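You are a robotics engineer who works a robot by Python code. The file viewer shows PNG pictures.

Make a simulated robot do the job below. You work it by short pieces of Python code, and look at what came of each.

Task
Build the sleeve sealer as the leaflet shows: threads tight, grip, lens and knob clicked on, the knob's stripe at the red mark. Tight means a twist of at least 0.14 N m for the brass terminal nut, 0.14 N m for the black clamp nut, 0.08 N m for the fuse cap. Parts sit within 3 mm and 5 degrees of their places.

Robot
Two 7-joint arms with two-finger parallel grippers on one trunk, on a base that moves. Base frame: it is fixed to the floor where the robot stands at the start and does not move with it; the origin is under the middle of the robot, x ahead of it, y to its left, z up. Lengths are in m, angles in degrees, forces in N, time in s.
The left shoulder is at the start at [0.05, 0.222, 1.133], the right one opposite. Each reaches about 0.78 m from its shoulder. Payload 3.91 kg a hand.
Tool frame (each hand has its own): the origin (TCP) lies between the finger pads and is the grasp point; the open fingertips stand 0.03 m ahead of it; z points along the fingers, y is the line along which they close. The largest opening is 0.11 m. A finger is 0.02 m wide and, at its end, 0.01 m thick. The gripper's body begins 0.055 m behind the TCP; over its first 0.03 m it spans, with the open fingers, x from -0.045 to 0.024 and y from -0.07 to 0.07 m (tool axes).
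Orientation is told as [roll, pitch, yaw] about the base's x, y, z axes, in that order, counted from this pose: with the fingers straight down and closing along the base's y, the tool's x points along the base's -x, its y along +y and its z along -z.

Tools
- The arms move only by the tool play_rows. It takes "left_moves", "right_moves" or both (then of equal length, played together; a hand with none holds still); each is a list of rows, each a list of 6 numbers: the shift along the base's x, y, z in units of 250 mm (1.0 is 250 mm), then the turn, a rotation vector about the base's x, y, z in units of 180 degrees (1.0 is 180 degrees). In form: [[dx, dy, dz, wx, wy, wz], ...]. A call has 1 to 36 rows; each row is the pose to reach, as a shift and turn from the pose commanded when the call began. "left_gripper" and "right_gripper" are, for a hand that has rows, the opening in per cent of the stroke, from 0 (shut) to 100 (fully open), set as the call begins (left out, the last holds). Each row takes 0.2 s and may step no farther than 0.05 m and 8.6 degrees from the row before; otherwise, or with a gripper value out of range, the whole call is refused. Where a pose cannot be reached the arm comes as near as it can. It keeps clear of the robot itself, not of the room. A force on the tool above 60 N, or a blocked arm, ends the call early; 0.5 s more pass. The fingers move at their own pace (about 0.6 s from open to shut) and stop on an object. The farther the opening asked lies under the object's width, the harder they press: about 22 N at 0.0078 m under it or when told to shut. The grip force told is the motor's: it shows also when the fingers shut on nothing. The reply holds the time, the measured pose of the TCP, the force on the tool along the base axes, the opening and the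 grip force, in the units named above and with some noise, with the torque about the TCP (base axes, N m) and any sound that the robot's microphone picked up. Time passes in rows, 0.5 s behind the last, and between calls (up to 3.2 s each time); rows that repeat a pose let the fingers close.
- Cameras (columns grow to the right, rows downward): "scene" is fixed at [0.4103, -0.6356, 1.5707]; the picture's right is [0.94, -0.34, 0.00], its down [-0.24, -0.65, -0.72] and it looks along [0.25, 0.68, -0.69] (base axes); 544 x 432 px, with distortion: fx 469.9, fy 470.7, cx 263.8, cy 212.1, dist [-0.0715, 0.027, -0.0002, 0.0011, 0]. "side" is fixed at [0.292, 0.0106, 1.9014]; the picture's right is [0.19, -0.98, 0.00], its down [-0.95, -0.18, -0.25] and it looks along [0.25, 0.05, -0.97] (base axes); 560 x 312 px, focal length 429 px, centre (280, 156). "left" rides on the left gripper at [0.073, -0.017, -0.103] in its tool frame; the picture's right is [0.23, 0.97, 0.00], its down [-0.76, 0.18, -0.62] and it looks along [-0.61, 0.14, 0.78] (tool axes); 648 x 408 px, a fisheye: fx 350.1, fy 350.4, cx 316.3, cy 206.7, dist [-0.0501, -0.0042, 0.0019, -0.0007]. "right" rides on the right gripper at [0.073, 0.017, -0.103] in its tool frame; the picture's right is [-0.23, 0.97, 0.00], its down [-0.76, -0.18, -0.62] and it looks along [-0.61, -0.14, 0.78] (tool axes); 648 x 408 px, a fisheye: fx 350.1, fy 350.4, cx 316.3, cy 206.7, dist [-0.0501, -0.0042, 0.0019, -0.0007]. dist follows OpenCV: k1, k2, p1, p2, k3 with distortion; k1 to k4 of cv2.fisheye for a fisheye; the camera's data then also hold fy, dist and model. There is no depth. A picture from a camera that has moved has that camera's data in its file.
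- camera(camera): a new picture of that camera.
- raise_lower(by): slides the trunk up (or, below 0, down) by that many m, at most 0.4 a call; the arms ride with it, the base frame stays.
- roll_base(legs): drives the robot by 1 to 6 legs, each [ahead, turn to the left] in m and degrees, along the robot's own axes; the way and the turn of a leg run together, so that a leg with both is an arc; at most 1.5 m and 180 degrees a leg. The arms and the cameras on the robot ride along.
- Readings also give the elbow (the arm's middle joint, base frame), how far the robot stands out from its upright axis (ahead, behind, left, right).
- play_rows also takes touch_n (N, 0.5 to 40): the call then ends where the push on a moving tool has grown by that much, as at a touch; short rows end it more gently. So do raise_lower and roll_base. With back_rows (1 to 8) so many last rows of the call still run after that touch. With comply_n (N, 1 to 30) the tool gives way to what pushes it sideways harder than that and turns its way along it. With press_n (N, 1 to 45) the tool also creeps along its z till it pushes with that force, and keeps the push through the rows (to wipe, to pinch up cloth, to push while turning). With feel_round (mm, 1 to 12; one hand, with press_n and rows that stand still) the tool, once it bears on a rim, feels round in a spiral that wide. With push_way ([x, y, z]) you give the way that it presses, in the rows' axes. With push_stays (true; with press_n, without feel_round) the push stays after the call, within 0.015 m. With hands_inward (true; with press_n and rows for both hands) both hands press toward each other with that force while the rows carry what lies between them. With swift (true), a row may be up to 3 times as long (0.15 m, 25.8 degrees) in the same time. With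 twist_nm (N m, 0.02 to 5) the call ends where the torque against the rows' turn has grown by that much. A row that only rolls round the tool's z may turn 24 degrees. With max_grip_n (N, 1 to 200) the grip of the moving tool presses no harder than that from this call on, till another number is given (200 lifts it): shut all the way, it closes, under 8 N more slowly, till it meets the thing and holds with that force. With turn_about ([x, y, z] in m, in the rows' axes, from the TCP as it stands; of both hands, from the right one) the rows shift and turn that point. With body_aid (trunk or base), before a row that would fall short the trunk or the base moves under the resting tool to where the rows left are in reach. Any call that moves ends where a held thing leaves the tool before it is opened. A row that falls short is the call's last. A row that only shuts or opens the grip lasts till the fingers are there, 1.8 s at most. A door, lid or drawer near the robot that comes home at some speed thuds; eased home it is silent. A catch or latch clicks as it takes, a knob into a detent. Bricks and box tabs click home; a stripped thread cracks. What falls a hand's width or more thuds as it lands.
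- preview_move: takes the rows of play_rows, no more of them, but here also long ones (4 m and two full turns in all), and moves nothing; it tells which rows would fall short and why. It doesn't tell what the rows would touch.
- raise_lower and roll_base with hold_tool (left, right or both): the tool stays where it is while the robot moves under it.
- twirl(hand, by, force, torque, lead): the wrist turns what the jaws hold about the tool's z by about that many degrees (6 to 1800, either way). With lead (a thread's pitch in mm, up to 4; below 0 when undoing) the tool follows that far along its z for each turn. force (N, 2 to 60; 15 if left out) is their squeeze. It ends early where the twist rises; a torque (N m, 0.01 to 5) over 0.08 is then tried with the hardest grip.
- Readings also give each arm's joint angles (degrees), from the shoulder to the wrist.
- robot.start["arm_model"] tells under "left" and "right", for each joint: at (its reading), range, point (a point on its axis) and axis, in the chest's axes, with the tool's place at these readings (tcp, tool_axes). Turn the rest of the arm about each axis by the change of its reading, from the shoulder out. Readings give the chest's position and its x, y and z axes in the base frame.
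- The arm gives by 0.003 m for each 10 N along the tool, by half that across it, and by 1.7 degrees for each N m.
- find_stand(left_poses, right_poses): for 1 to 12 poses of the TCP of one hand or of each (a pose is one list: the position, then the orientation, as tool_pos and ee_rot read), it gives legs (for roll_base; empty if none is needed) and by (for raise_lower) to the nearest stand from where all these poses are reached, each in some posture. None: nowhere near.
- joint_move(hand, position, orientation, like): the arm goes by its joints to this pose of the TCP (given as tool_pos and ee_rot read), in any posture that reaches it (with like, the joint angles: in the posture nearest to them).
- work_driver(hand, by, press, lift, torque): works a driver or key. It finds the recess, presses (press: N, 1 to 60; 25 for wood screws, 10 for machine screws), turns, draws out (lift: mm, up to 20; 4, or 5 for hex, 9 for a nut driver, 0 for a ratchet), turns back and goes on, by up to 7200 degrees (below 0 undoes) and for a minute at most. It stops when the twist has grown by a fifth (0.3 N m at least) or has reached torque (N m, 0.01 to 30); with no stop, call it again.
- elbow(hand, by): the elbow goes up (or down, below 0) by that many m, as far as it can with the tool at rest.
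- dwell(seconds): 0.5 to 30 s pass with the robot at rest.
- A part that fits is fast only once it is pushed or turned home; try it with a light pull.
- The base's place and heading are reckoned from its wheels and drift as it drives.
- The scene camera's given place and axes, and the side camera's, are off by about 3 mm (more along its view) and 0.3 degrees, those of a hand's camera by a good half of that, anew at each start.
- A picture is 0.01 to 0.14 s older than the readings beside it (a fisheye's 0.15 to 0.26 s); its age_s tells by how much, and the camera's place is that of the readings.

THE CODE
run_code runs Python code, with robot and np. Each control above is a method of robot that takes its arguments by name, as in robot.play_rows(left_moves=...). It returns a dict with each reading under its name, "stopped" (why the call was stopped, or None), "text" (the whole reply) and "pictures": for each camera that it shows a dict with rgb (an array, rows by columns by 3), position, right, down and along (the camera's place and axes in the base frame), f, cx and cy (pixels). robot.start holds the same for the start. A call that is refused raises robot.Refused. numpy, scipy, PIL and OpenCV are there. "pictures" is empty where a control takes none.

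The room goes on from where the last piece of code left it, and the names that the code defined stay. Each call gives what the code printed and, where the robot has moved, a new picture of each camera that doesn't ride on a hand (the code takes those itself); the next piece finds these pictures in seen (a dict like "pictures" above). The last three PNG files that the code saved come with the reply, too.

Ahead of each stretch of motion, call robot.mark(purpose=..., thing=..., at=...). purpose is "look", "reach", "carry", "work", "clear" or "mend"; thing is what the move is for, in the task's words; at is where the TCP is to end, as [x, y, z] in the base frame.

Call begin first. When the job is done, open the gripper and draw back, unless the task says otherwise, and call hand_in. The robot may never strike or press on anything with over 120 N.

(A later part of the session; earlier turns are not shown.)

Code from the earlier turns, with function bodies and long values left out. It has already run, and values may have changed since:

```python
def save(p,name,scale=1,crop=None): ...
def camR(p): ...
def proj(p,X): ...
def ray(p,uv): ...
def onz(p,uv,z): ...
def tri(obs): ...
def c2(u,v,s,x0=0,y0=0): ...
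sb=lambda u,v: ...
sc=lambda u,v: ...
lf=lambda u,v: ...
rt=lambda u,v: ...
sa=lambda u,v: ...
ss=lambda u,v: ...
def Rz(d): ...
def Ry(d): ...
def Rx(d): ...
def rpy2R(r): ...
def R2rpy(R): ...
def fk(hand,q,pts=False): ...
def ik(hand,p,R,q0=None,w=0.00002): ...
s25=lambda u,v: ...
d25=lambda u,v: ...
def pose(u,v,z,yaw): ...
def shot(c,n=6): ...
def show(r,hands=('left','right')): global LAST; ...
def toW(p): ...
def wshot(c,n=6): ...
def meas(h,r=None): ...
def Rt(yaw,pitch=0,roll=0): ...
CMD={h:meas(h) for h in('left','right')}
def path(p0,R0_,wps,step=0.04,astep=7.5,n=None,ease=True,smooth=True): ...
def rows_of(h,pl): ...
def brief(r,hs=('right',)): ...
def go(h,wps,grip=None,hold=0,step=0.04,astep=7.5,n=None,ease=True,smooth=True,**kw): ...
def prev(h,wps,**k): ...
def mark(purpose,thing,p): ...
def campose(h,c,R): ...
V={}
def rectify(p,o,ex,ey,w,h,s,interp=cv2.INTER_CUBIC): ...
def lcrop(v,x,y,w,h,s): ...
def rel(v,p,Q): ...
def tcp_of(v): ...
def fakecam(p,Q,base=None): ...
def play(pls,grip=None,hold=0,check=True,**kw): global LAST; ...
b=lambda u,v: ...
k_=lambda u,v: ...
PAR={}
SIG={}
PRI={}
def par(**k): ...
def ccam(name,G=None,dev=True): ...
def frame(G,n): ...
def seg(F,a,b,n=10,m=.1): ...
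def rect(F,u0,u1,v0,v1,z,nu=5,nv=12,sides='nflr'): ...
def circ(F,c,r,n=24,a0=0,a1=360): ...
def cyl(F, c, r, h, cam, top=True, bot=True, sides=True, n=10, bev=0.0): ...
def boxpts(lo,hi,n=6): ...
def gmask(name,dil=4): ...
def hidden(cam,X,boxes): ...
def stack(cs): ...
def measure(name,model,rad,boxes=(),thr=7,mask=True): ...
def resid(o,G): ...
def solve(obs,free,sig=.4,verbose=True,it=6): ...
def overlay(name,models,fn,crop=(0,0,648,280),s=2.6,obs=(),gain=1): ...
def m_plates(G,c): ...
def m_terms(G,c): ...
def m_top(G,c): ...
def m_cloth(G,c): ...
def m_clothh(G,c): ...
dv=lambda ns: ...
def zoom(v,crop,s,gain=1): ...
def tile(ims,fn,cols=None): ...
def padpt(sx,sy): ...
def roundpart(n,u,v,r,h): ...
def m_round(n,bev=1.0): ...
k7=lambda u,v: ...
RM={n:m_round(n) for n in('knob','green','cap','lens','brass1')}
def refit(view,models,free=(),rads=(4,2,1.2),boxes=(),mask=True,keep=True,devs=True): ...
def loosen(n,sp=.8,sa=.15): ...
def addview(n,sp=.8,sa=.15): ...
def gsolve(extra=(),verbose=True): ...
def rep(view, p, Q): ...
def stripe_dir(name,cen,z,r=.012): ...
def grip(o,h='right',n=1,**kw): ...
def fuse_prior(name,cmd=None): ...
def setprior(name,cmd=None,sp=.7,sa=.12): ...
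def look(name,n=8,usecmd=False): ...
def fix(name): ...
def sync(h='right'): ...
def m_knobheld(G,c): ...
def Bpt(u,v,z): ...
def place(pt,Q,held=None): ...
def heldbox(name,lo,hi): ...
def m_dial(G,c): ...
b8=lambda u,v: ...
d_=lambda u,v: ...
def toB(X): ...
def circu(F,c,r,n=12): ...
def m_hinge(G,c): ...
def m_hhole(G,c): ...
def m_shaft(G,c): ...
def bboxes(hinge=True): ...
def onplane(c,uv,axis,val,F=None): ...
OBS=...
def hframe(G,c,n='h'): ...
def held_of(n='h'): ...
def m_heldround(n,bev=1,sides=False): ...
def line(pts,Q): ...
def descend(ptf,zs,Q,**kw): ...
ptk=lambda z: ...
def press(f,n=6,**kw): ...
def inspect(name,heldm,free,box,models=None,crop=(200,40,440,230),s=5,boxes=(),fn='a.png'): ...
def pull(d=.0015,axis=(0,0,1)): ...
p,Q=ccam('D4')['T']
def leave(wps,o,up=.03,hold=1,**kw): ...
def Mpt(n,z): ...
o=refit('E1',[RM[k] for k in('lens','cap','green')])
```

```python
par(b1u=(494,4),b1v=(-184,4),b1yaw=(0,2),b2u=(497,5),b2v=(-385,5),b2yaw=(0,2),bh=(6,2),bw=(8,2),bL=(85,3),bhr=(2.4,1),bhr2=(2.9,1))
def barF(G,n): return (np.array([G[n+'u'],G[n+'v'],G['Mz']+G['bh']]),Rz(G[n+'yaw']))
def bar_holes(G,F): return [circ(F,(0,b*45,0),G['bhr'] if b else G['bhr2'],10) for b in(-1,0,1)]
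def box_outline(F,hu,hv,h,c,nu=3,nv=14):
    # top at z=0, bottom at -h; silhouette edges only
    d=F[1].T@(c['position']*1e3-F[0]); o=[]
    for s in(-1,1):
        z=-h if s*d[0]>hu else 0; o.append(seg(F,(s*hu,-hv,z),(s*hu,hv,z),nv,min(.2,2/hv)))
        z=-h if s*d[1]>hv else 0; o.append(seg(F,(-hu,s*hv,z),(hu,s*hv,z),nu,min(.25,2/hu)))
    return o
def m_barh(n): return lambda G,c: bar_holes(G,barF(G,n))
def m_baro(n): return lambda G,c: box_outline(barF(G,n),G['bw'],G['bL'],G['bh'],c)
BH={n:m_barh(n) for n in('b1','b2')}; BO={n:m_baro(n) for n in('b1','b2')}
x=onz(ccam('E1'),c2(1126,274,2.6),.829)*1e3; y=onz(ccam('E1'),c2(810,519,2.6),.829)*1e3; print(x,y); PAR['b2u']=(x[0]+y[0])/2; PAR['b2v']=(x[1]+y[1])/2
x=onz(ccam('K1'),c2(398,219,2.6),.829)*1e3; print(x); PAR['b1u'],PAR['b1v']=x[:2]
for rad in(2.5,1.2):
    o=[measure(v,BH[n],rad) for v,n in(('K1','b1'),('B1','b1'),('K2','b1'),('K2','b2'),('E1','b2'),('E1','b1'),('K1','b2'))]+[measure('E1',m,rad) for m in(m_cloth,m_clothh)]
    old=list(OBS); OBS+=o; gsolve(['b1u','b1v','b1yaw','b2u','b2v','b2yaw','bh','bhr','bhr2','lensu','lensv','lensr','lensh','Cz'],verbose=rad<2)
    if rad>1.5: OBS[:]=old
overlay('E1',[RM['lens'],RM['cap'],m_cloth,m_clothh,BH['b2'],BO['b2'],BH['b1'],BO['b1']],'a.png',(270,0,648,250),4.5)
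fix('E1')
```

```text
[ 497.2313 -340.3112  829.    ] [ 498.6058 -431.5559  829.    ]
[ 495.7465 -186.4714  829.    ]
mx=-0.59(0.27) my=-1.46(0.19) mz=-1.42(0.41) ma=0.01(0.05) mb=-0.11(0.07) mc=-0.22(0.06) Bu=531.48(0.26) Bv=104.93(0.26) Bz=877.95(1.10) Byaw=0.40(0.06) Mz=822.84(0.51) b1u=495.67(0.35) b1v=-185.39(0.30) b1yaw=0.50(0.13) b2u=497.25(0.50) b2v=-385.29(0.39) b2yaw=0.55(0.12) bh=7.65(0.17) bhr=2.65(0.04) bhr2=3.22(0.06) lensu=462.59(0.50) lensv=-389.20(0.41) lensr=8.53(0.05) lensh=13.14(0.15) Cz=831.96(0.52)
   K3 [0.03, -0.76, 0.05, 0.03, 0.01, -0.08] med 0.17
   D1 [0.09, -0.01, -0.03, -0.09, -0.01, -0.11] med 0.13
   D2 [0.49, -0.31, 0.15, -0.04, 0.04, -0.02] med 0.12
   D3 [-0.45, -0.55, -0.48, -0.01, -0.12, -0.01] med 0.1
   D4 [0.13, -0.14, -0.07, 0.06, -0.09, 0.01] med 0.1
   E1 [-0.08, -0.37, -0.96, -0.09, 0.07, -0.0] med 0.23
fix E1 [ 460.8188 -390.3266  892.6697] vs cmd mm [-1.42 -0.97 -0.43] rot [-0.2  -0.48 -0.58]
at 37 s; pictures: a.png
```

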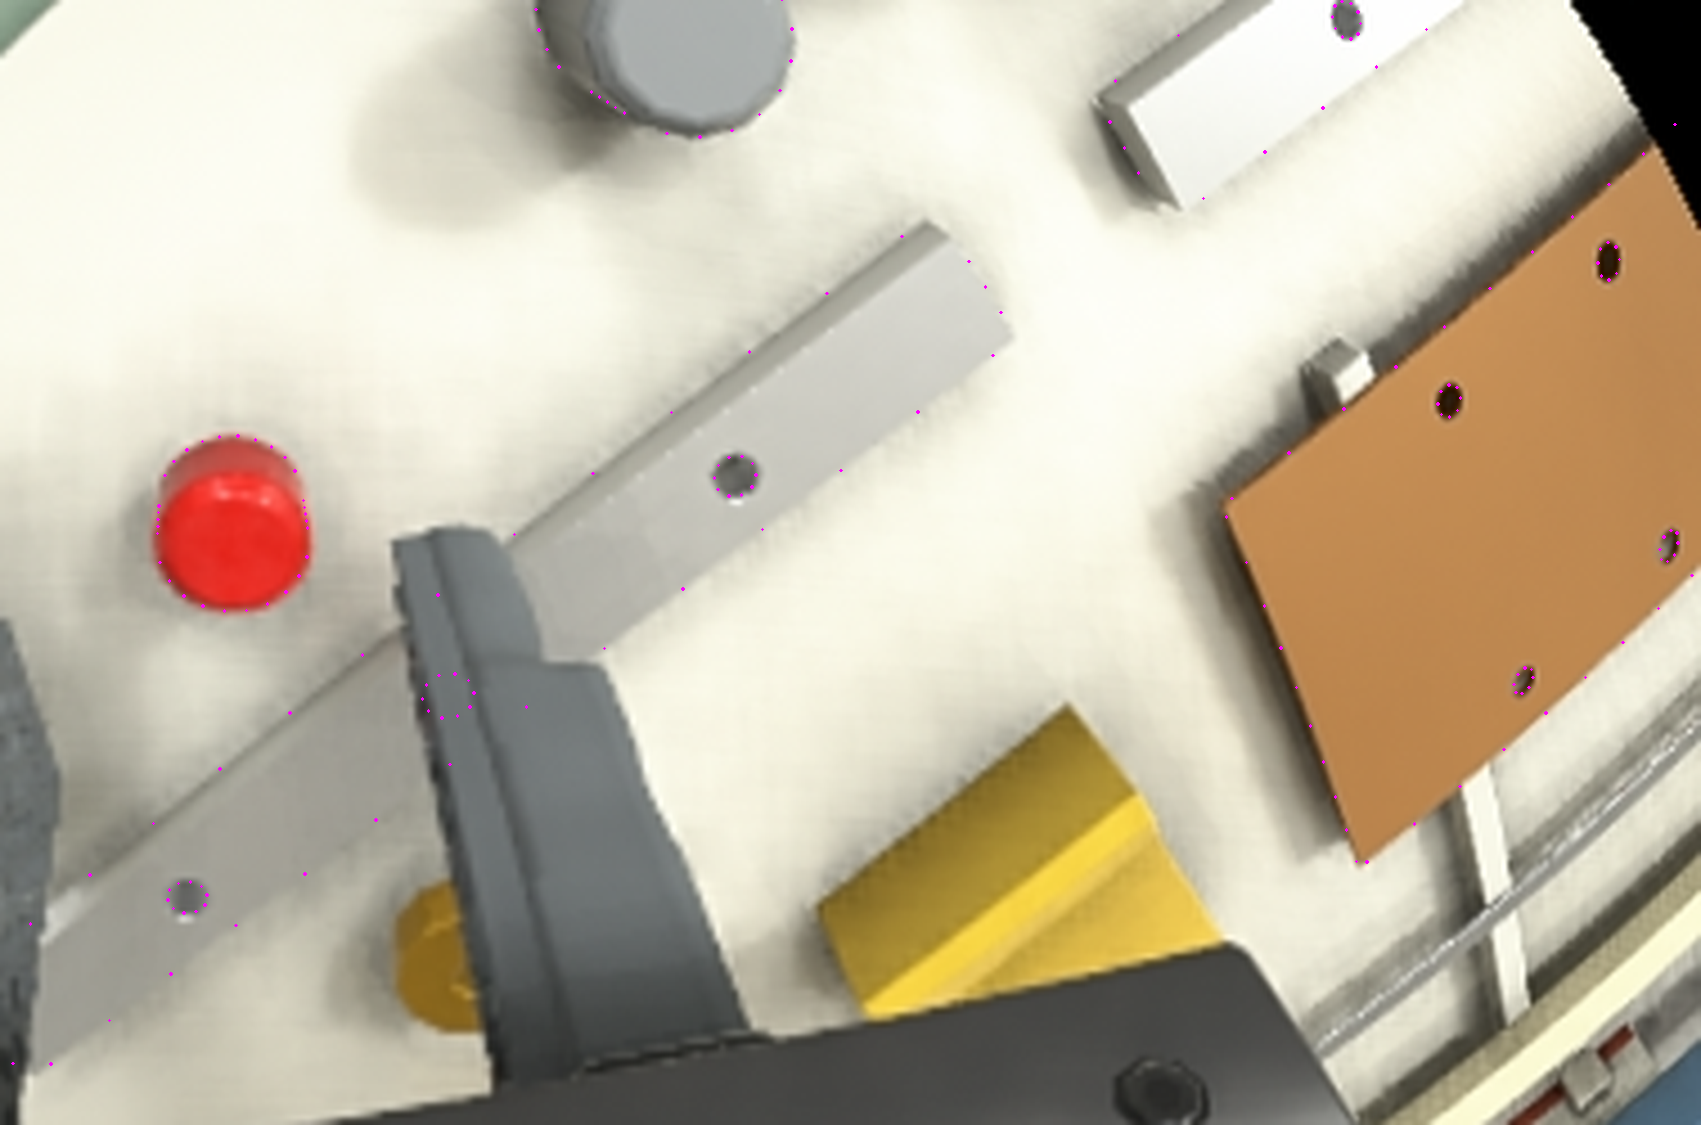

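```python
go('right',[(Mpt('lens',33.5),Rt(-30))],grip=.027,step=.02); grip(0); look('E2',usecmd=True)
o=refit('E2',[RM['cap'],m_cloth,m_clothh,BH['b2'],BH['b1']],rads=(3,2,1.2))
def grabbed(view,n,bev=1):
    p,Q=ccam(view)['T']; h=Q.T@(Mpt(n,0)-p)*1e3; print('expected',h)
    par(hx=(h[0],2),hy=(0,1),hz_=(h[2],.3)); m=m_heldround(n,bev)
    o2=refit(view,[m],['hx','hy','hz_'],rads=(3.5,2,1.2),mask=1,keep=False,devs=False)
    p,Q=ccam(view)['T']; print('bottom z',(p+Q@held_of())[2]*1e3); return m,o2
mh,o2=grabbed('E2','lens'); HELD=held_of(); fix('E2')
overlay('E2',[RM['cap'],m_cloth,m_clothh,BH['b2'],BH['b1'],mh],'a.png',(200,0,648,250),3.5,obs=o+o2)
```

```text
t 38.0 stopped: None
right pos [ 0.4639 -0.3883  0.8581] d_cmd mm [1.3 0.9 1.8] drot [-0.27 -0.07  0.1 ] F [-0.  -0.7  0.6] T [-0.01  0.01  0.01] open 0.0266 grip 0.0 q [83.6, 111.7, -120.5, 108.3, -100.7, 54.8, -138.8]
  >> right joints allow a turn about the tool's z of: [330.0, -30.0]
t 38.7 stopped: None
right pos [ 0.4639 -0.3892  0.8575] d_cmd mm [1.4 0.  1.2] drot [-0.27 -0.07  0.1 ] F [ 0.4 -0.1  0. ] T [-0.01 -0.02 -0.01] open 0.017 grip 22.4 q [83.5, 111.7, -120.5, 108.5, -100.8, 54.8, -138.6]
  >> left_mean force: [0.02, -0.09, -0.12]
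  >> right_mean force: [-0.03, -0.04, 0.21]
  >> right joints allow a turn about the tool's z of: [330.0, -30.0]
E2 read [ 0.4631 -0.3893  0.8569] vs cmd mm [ 0.52 -0.14  0.54] rot [-0.19 -0.04  0.11]

E2:17/0.30  E2:21/0.19  E2:16/0.31  E2:10/0.50  E2:4/0.12
E2 dev [-0.32, -0.61, -0.34, -0.11, 0.12, 0.15]
expected [ 0.5869  0.7313 33.6999]
hx=0.51(0.15) hy=-0.02(0.10) hz_=34.10(0.27)
E2:21/0.21
bottom z 822.4457335903439
fix E2 [ 462.7816 -389.9437  856.5466] vs cmd mm [ 0.2  -0.75  0.2 ] rot [-0.3   0.08  0.27]
at 39 s; pictures: scene, side, a.png
```

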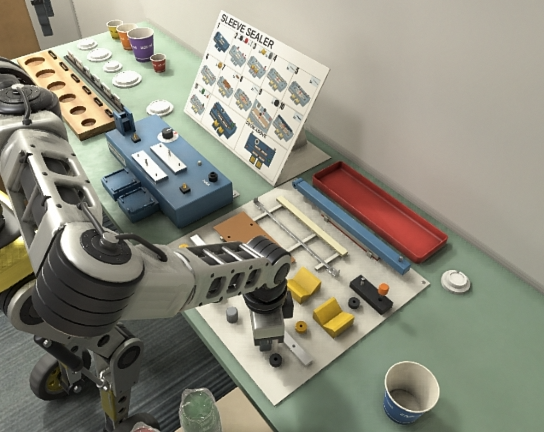

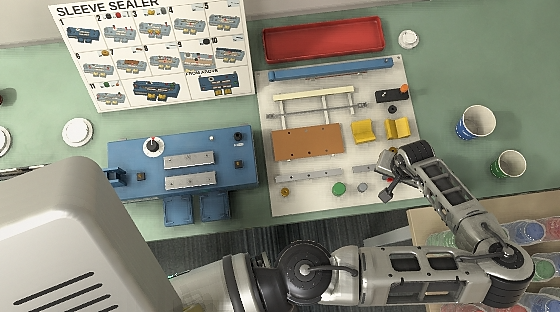

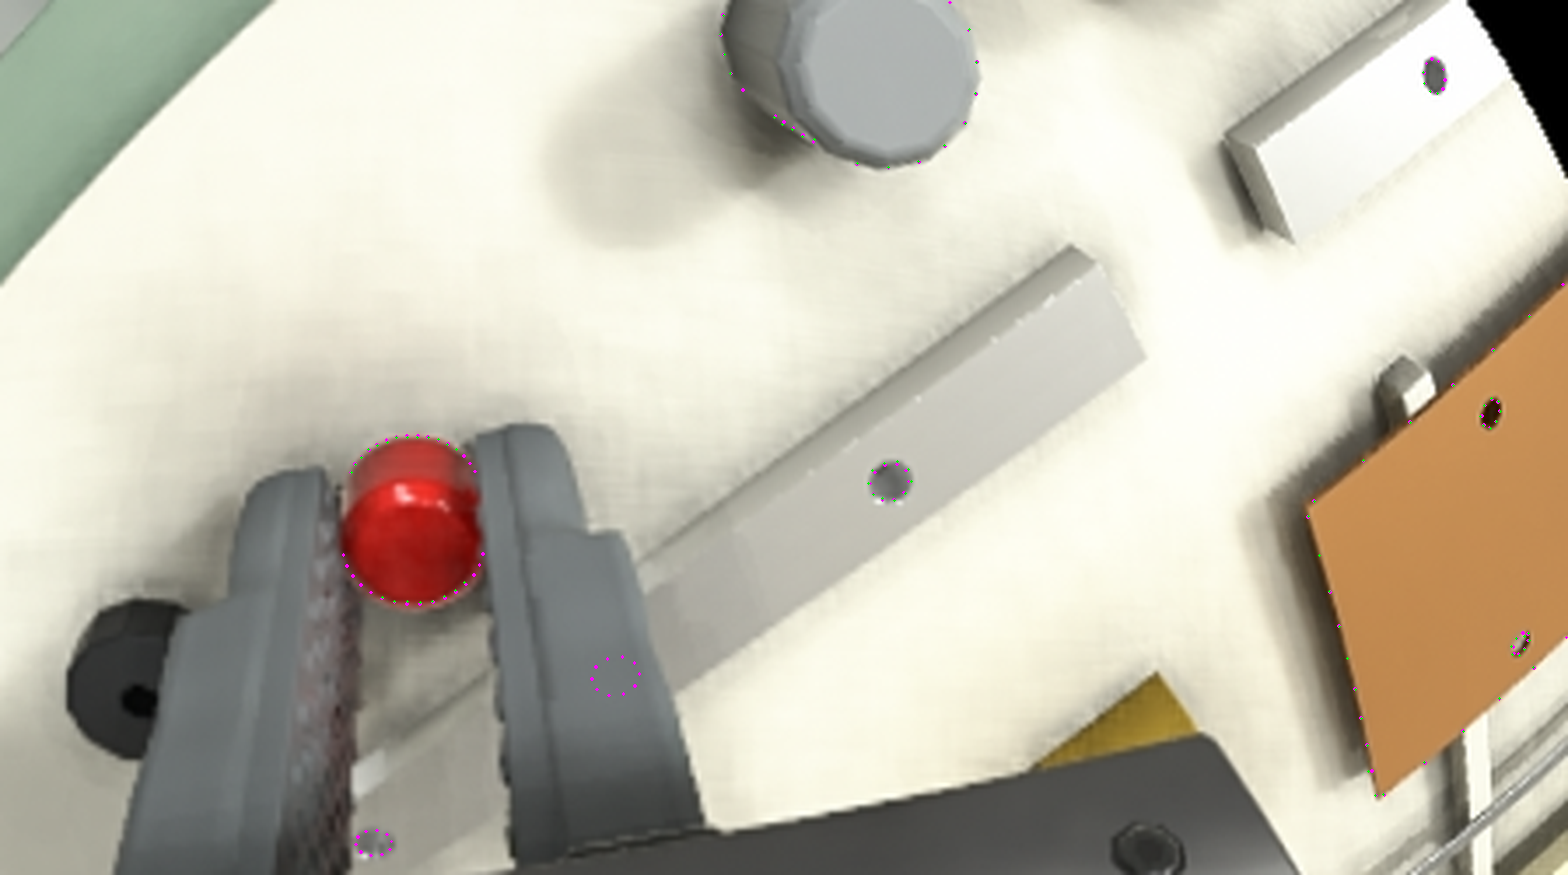

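```python
bb=lambda u,v:c2(u,v,8,140,40)
print(onplane(ccam('B1'),bb(975,855),2,1.3),onplane(ccam('B1'),bb(968,890),2,8))
print(onplane(ccam('B1'),bb(375,845),2,1.3),onplane(ccam('B1'),bb(340,890),2,11),onplane(ccam('B1'),bb(325,935),2,18))
par(lu=(72,3),lv=(-61,3),lr=(4.5,1.5),lh=(7,3),fu=(69,3),fv=(-124,3),fr=(10,2),fh=(10,3),fr2=(6,2),fh2=(18,4),fr3=(3.5,1))
def m_lamp(G,c): return cyl(frame(G,'B'),(G['lu'],G['lv'],G['dz']-.3),G['lr'],G['lh'],c,bev=1,n=8)
def m_fuseh(G,c):
    F=frame(G,'B'); return cyl(F,(G['fu'],G['fv'],G['dz']-.3),G['fr'],G['fh'],c,top=False,n=12)+cyl(F,(G['fu'],G['fv'],G['dz']-.3),G['fr2'],G['fh2'],c,bot=False,sides=False,n=8)+[circ(F,(G['fu'],G['fv'],G['dz']-.3+G['fh2']),G['fr3'],12)]
def around(name,X,w,h=None):
    u,v=np.round(proj(ccam(name),X)[0]).astype(int); h=h or w; return (int(u-w),int(v-h),int(u+w),int(v+h))
ims=[overlay(v,[m_lamp,m_fuseh],None,around(v,Bpt(*x),22),9,gain=1.8) for v,x in(('B1',(72,-61,5)),('D1',(72,-61,5)),('S1',(72,-61,5)),('B1',(69,-124,9)),('K1',(69,-124,9)),('S1',(69,-124,9)))]
tile(ims,'a.png',3)
```

```text
[ 75.6493 -59.6386   1.3   ] [ 74.8172 -59.4657   8.    ]
[  70.996  -125.0848    1.3   ] [  69.1243 -125.7747   11.    ] [  69.2973 -125.4122   18.    ]
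at 39 s; pictures: a.png
```

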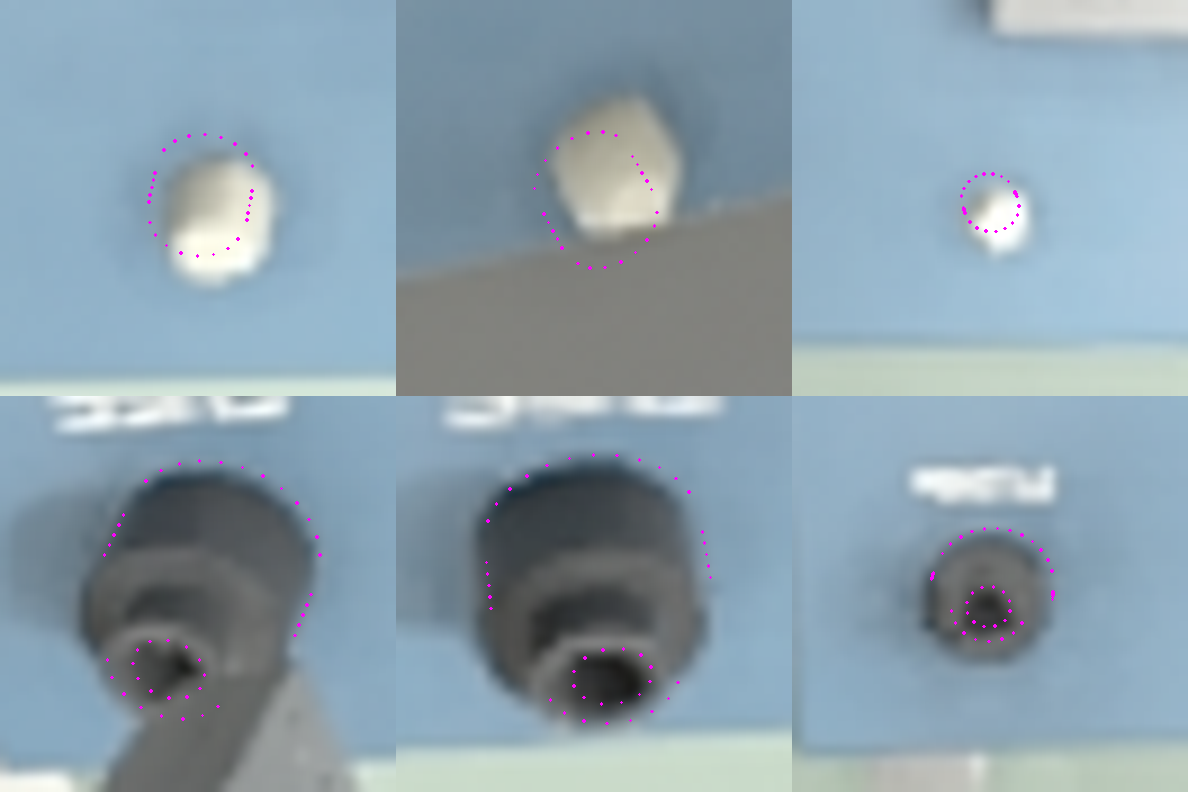

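```python
PAR.update(lu=75,lv=-59.5,fu=70,fv=-125.3)
for rad in(2,1.2):
    o=[measure(v,m_lamp,rad,mask=1) for v in('B1','D1','S1')]+[measure(v,m_fuseh,rad,thr=3,mask=1) for v in('B1','K1','S1')]
    solve(o,['lu','lv','lr','lh','fu','fv','fr','fh','fr2','fh2','fr3'],verbose=rad<2)
OBS+=o
BMS=[m_plates,m_terms,m_dial,m_hinge,m_hhole,m_fuseh]
ptl=lambda z:Bpt(PAR['lu'],PAR['lv'],z); Ql=Rt(-70)
mark('carry','lens',place(ptl(1),Ql)[0])
p=CMD['right'][0]
go('right',[(p+[.002,.003,.03],Rt(-30)),((0.53,-0.22,0.95),Rt(-48)),((0.59,-0.02,0.96),Rt(-66)),place(ptl(32),Ql),place(ptl(16),Ql)],hold=1)
LBOX=((-10,-10,19),(10,10,35))
inspect('F1',[mh],['hx','hy','hz_'],LBOX,crop=(0,0,648,280),s=2.6,models=[m_plates,m_terms,m_fuseh],boxes=bboxes())
print(PAR['lu'],PAR['lv'])
```

```text
lu=75.27(0.14) lv=-58.95(0.08) lr=3.81(0.08) lh=6.70(0.36) fu=69.83(0.12) fv=-125.00(0.06) fr=10.24(0.08) fh=10.00(3.00) fr2=6.05(0.19) fh2=17.70(0.26) fr3=3.99(0.14)
B1:26/0.31  D1:5/0.40  S1:26/0.29  B1:24/0.19  K1:37/0.25  S1:40/0.20
t 42.1 stopped: None
right pos [0.6082 0.0474 0.93  ] d_cmd mm [0.9 1.4 1.9] drot [-0.09 -0.35 -0.2 ] F [-0.5  0.3  0.2] T [0. 0. 0.] open 0.0171 grip 21.6 q [85.0, 36.2, -102.3, 103.8, -98.0, 76.2, -28.9]
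  >> right joints allow a turn about the tool's z of: [200.0, -140.0]
F1 read [0.6084 0.0474 0.9292] vs cmd mm [1.05 1.4  1.19] rot [-0.06 -0.3  -0.14]

F1:21/0.34  F1:5/0.49  F1:8/0.30
F1 dev [-1.05, -0.51, 1.88, -0.15, 0.01, -0.1]
hx=0.62(0.15) hy=0.03(0.11) hz_=33.56(0.27)
F1:21/0.27
held in B [ 75.44 -58.06  19.61] tcp in B [ 75.46 -58.53  53.17]
75.26703565833283 -58.95341036045732
at 42 s; pictures: scene, side, a.png
```

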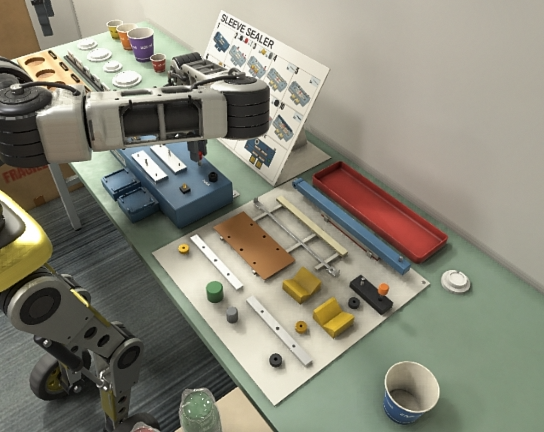

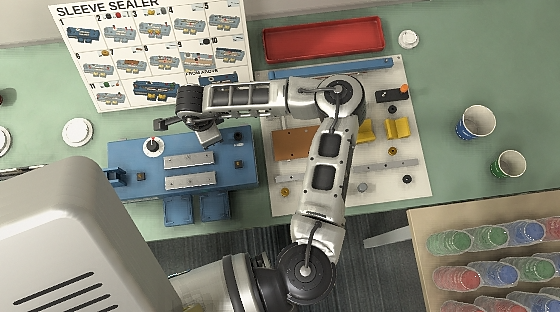

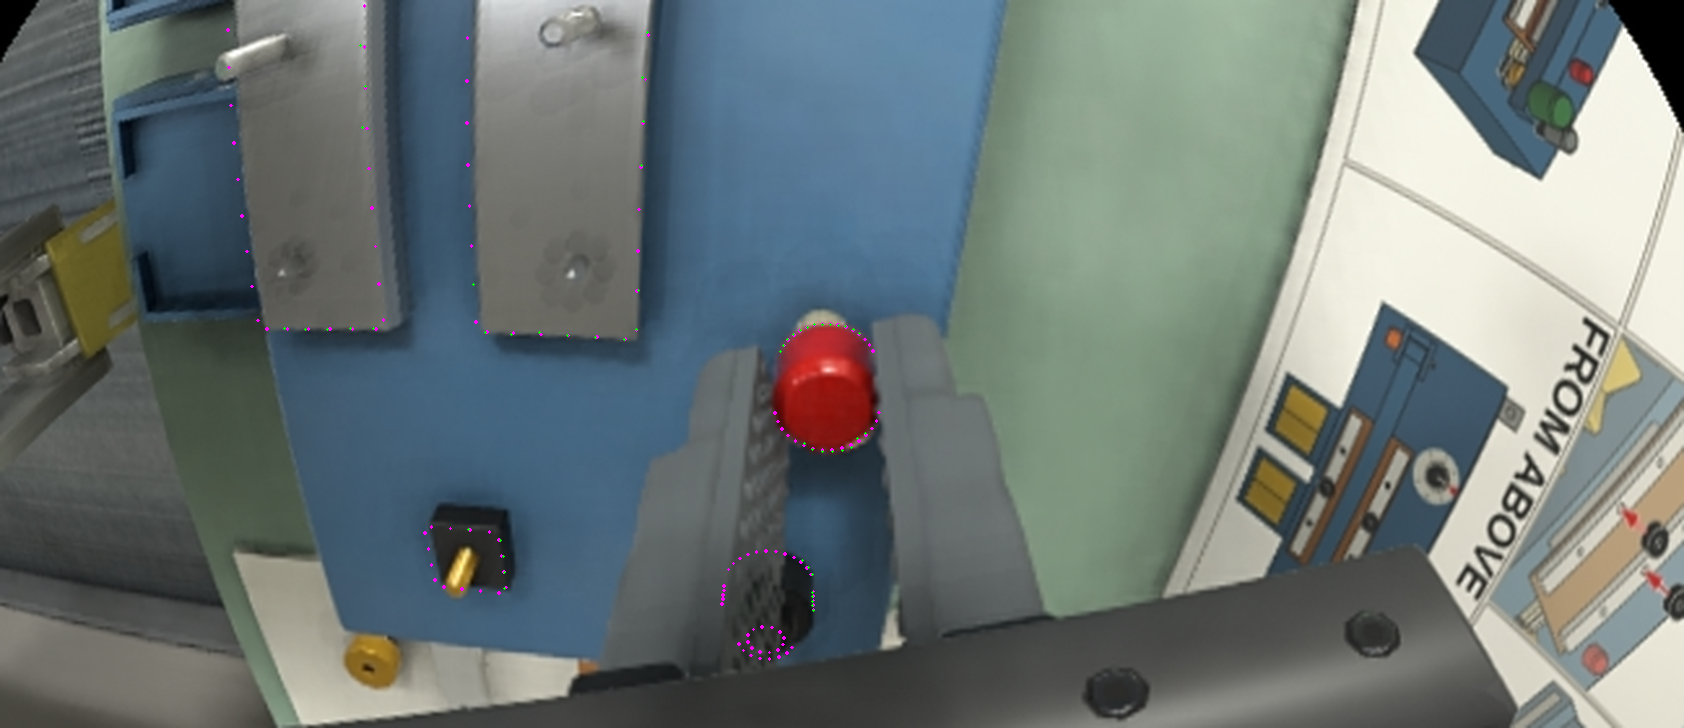

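```python
zoom(V['F1'],(70,0,270,145),8,1.3).save('a.png'); tile([zoom(V['F1'],(285,105,350,185),10,1.3),zoom(V['F1'],(150,175,215,255),10,1.6)],'b.png')
```

```text
at 42 s; pictures: a.png, b.png
```

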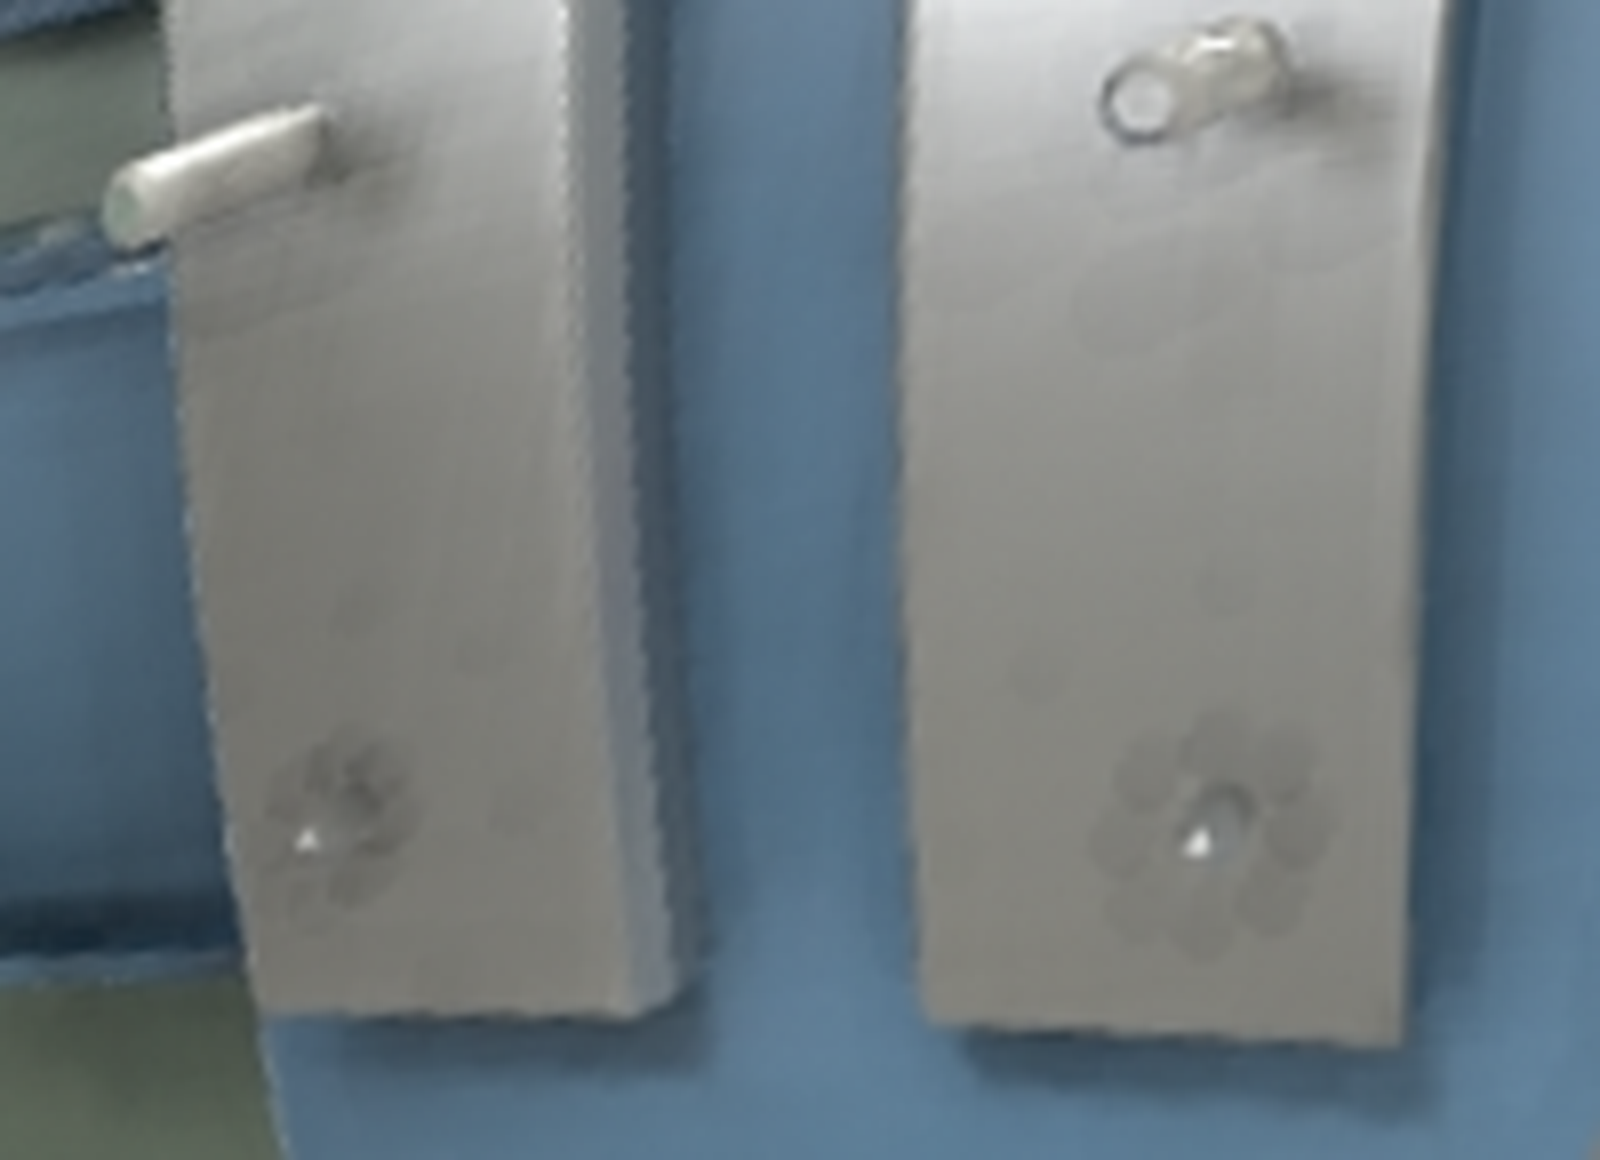

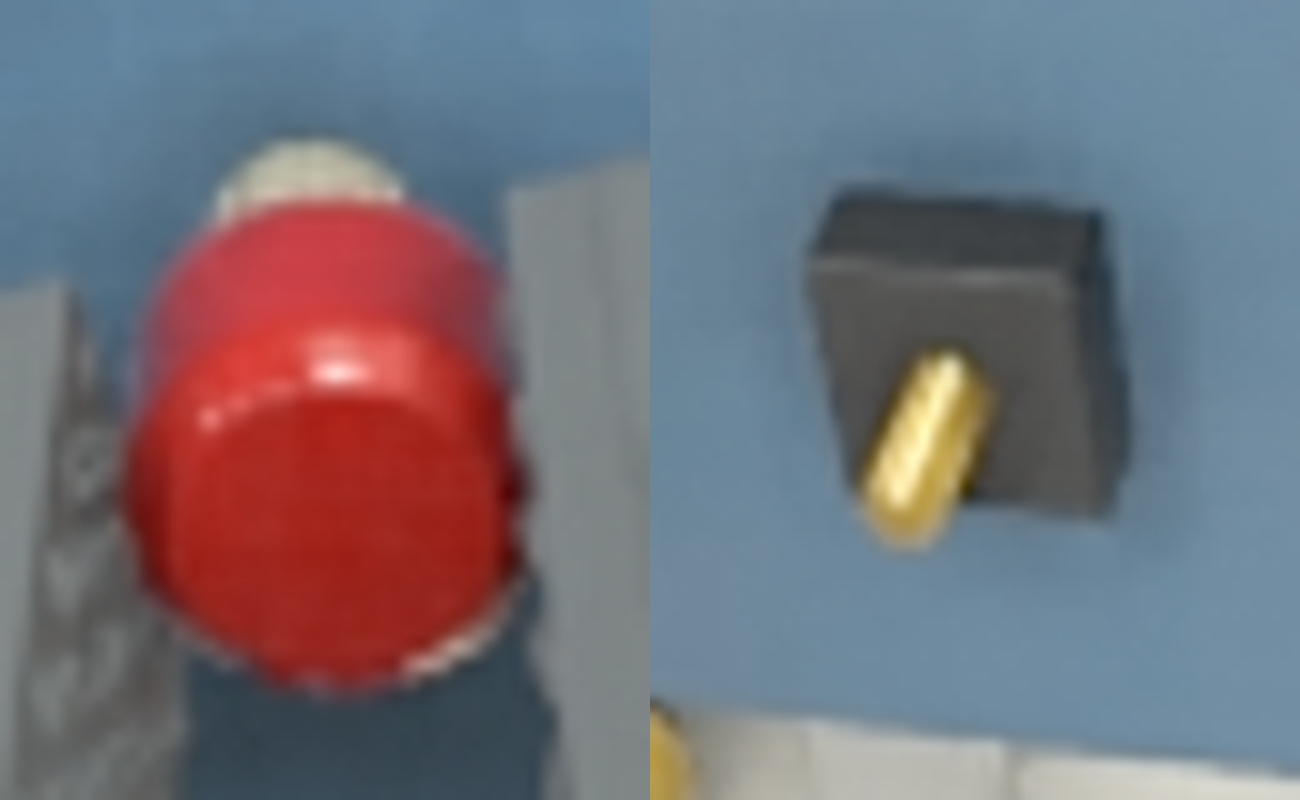

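```python
def rbox(F,u0,u1,v0,v1,z0,z1,b,c,nu=5,nv=12,sides='nfrl'):
    d=F[1].T@(c['position']*1e3-F[0]); o=[]
    for key,ax,e,s in(('n',0,u0,-1),('f',0,u1,1),('r',1,v0,-1),('l',1,v1,1)):
        if key not in sides: continue
        th=np.arctan2(s*(e-d[ax]),d[2]-z1)
        ee,z=((e-s*b*(1-np.cos(th)),z1-b*(1-np.sin(th))) if th>0 else (e,z0))
        o.append(seg(F,(ee,v0,z),(ee,v1,z),nv,min(.2,2.5/abs(v1-v0))) if ax==0 else seg(F,(u0,ee,z),(u1,ee,z),nu,min(.2,2.5/abs(u1-u0))))
    return o
par(pb=(.7,.3),tb=(.7,.3),tsr=(2.5,.5),tsh=(22,3),ssr=(2.5,.5),ssh=(29,3)); PAR['hp']=PRI['hp']=10.8; PAR['ht']=PRI['ht']=9.3; SIG['dz']=.01; PRI['dz']=PAR['dz']=1.3
old_models=(m_plates,m_terms,m_dial,m_hinge,m_hhole,m_shaft,m_lamp,m_fuseh)
def m_plates(G,c):
    F=frame(G,'B'); return rbox(F,G['pa1'],G['pa2'],-G['pL'],G['pL'],1,G['hp'],G['pb'],c,6,20)+rbox(F,-G['pa2'],-G['pa1'],-G['pL'],G['pL'],1,G['hp'],G['pb'],c,6,20)
def m_terms(G,c):
    F=frame(G,'B'); o=[]
    for s in(1,-1): o+=rbox(F,-G['ts'],G['ts'],s*G['tv']-G['ts'],s*G['tv']+G['ts'],1,G['ht'],G['tb'],c,5,5)
    return o
def m_tstud(G,c):
    F=frame(G,'B'); o=[]
    for s in(1,-1): o+=cyl(F,(0,s*G['tv'],G['ht']),G['tsr'],G['tsh']-G['ht'],c,bev=.8,n=4)
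    return o
def m_stud(G,c):
    F=frame(G,'B'); o=[]
    for s in(1,-1): o+=cyl(F,(s*30,0,G['hp']),G['ssr'],G['ssh']-G['hp'],c,bev=.8,n=6,bot=False)
    return o
OBS[:]=[o for o in OBS if o.get('model') not in old_models]
BMS=[m_plates,m_terms,m_tstud,m_dial,m_hinge,m_hhole,m_fuseh,m_lamp]
HB={'D1':((-17,-15,15),(14,15,34)),'D2':((-17,-15,15),(14,15,34)),'D4':((-17,-15,15),(14,15,34)),'F1':((-9,-9,20),(9.3,9,34))}
def mB(v,rad,models=None):
    hb=[heldbox(v,*HB[v])] if v in HB else []; o=[]
    for m in models or BMS:
        if m in(m_hhole,m_tstud,m_lamp) and v in('S0','S1'): continue
        if m in(m_hhole,m_hinge) and v in('K1','S0'): continue
        o.append(measure(v,m,rad,hb+([] if m in(m_hinge,m_hhole,m_tstud,m_stud) else bboxes()),thr=4,mask=2))
    return [x for x in o if x['ok'].sum()>2]
for a in 'xyzabc': PAR['F1.'+a]=0
BV=['B1','K1','S1','S0','D1','D2','D4','F1']
for rad in(3,2,1.2,1.2):
    old=list(OBS); o=sum([mB(v,rad) for v in BV],[]); OBS+=o
    gsolve(['pa1','pa2','pL','hp','pb','ts','tv','ht','tb','tsr','tsh','du','dv','dr','lu','lv','lr','lh','fu','fv','fr','hhv','hhz','hz'],verbose=rad<2); OBS[:]=old
OBS+=o
overlay('F1',BMS+[m_stud,mh],'a.png',(70,0,360,270),4.5,obs=o); overlay('B1',BMS+[m_stud],'b.png',(140,0,520,175),4.5,obs=o)
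```

```text
mx=-0.79(0.26) my=-1.35(0.17) mz=-1.22(0.40) ma=0.06(0.04) mb=-0.08(0.06) mc=-0.20(0.06) Bu=531.47(0.27) Bv=104.94(0.26) Bz=877.67(0.45) Byaw=0.43(0.06) Mz=822.83(0.48) pa1=9.37(0.06) pa2=40.90(0.06) pL=60.12(0.09) hp=10.76(0.22) pb=0.92(0.29) ts=8.83(0.05) tv=118.25(0.13) ht=9.49(0.13) tb=0.52(0.20) tsr=2.37(0.04) tsh=20.11(0.14) du=71.70(0.10) dv=84.63(0.11) dr=26.51(0.05) lu=75.04(0.16) lv=-58.91(0.12) lr=3.71(0.08) lh=7.05(0.37) fu=70.00(0.11) fv=-124.91(0.14) fr=10.32(0.06) hhv=175.05(0.20) hhz=40.89(0.11) hz=55.72(0.11)
   E1 [0.04, -0.05, -0.89, -0.06, 0.04, 0.03] med 0.18
   E2 [-0.23, -0.31, -0.24, -0.08, 0.09, 0.18] med 0.23
   D1 [-0.04, 0.03, -0.25, -0.08, 0.02, -0.21] med 0.16
   D2 [0.3, -0.18, -0.06, -0.06, 0.06, -0.11] med 0.15
   D4 [0.03, -0.03, -0.19, 0.0, -0.09, -0.04] med 0.1
   F1 [-0.29, -1.03, 0.38, 0.06, 0.1, -0.16] med 0.27
mx=-0.82(0.26) my=-1.36(0.17) mz=-1.19(0.40) ma=0.06(0.04) mb=-0.07(0.06) mc=-0.20(0.06) Bu=531.49(0.27) Bv=104.95(0.26) Bz=877.61(0.45) Byaw=0.43(0.06) Mz=822.82(0.48) pa1=9.39(0.06) pa2=40.90(0.06) pL=60.10(0.09) hp=10.79(0.22) pb=0.90(0.29) ts=8.78(0.05) tv=118.21(0.13) ht=9.56(0.13) tb=0.49(0.20) tsr=2.39(0.04) tsh=20.16(0.14) du=71.68(0.10) dv=84.59(0.11) dr=26.49(0.05) lu=75.02(0.16) lv=-58.90(0.12) lr=3.69(0.08) lh=7.10(0.36) fu=70.01(0.11) fv=-124.93(0.14) fr=10.31(0.06) hhv=175.00(0.20) hhz=40.91(0.11) hz=55.73(0.11)
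   E1 [0.05, -0.05, -0.88, -0.07, 0.04, 0.03] med 0.18
   E2 [-0.23, -0.31, -0.23, -0.08, 0.09, 0.18] med 0.23
   D1 [-0.06, 0.01, -0.27, -0.09, 0.01, -0.22] med 0.17
   D2 [0.31, -0.21, -0.08, -0.06, 0.05, -0.11] med 0.17
   D4 [-0.01, -0.04, -0.22, -0.01, -0.09, -0.04] med 0.11
   F1 [-0.3, -1.02, 0.35, 0.06, 0.09, -0.14] med 0.28
at 42 s; pictures: a.png, b.png
```

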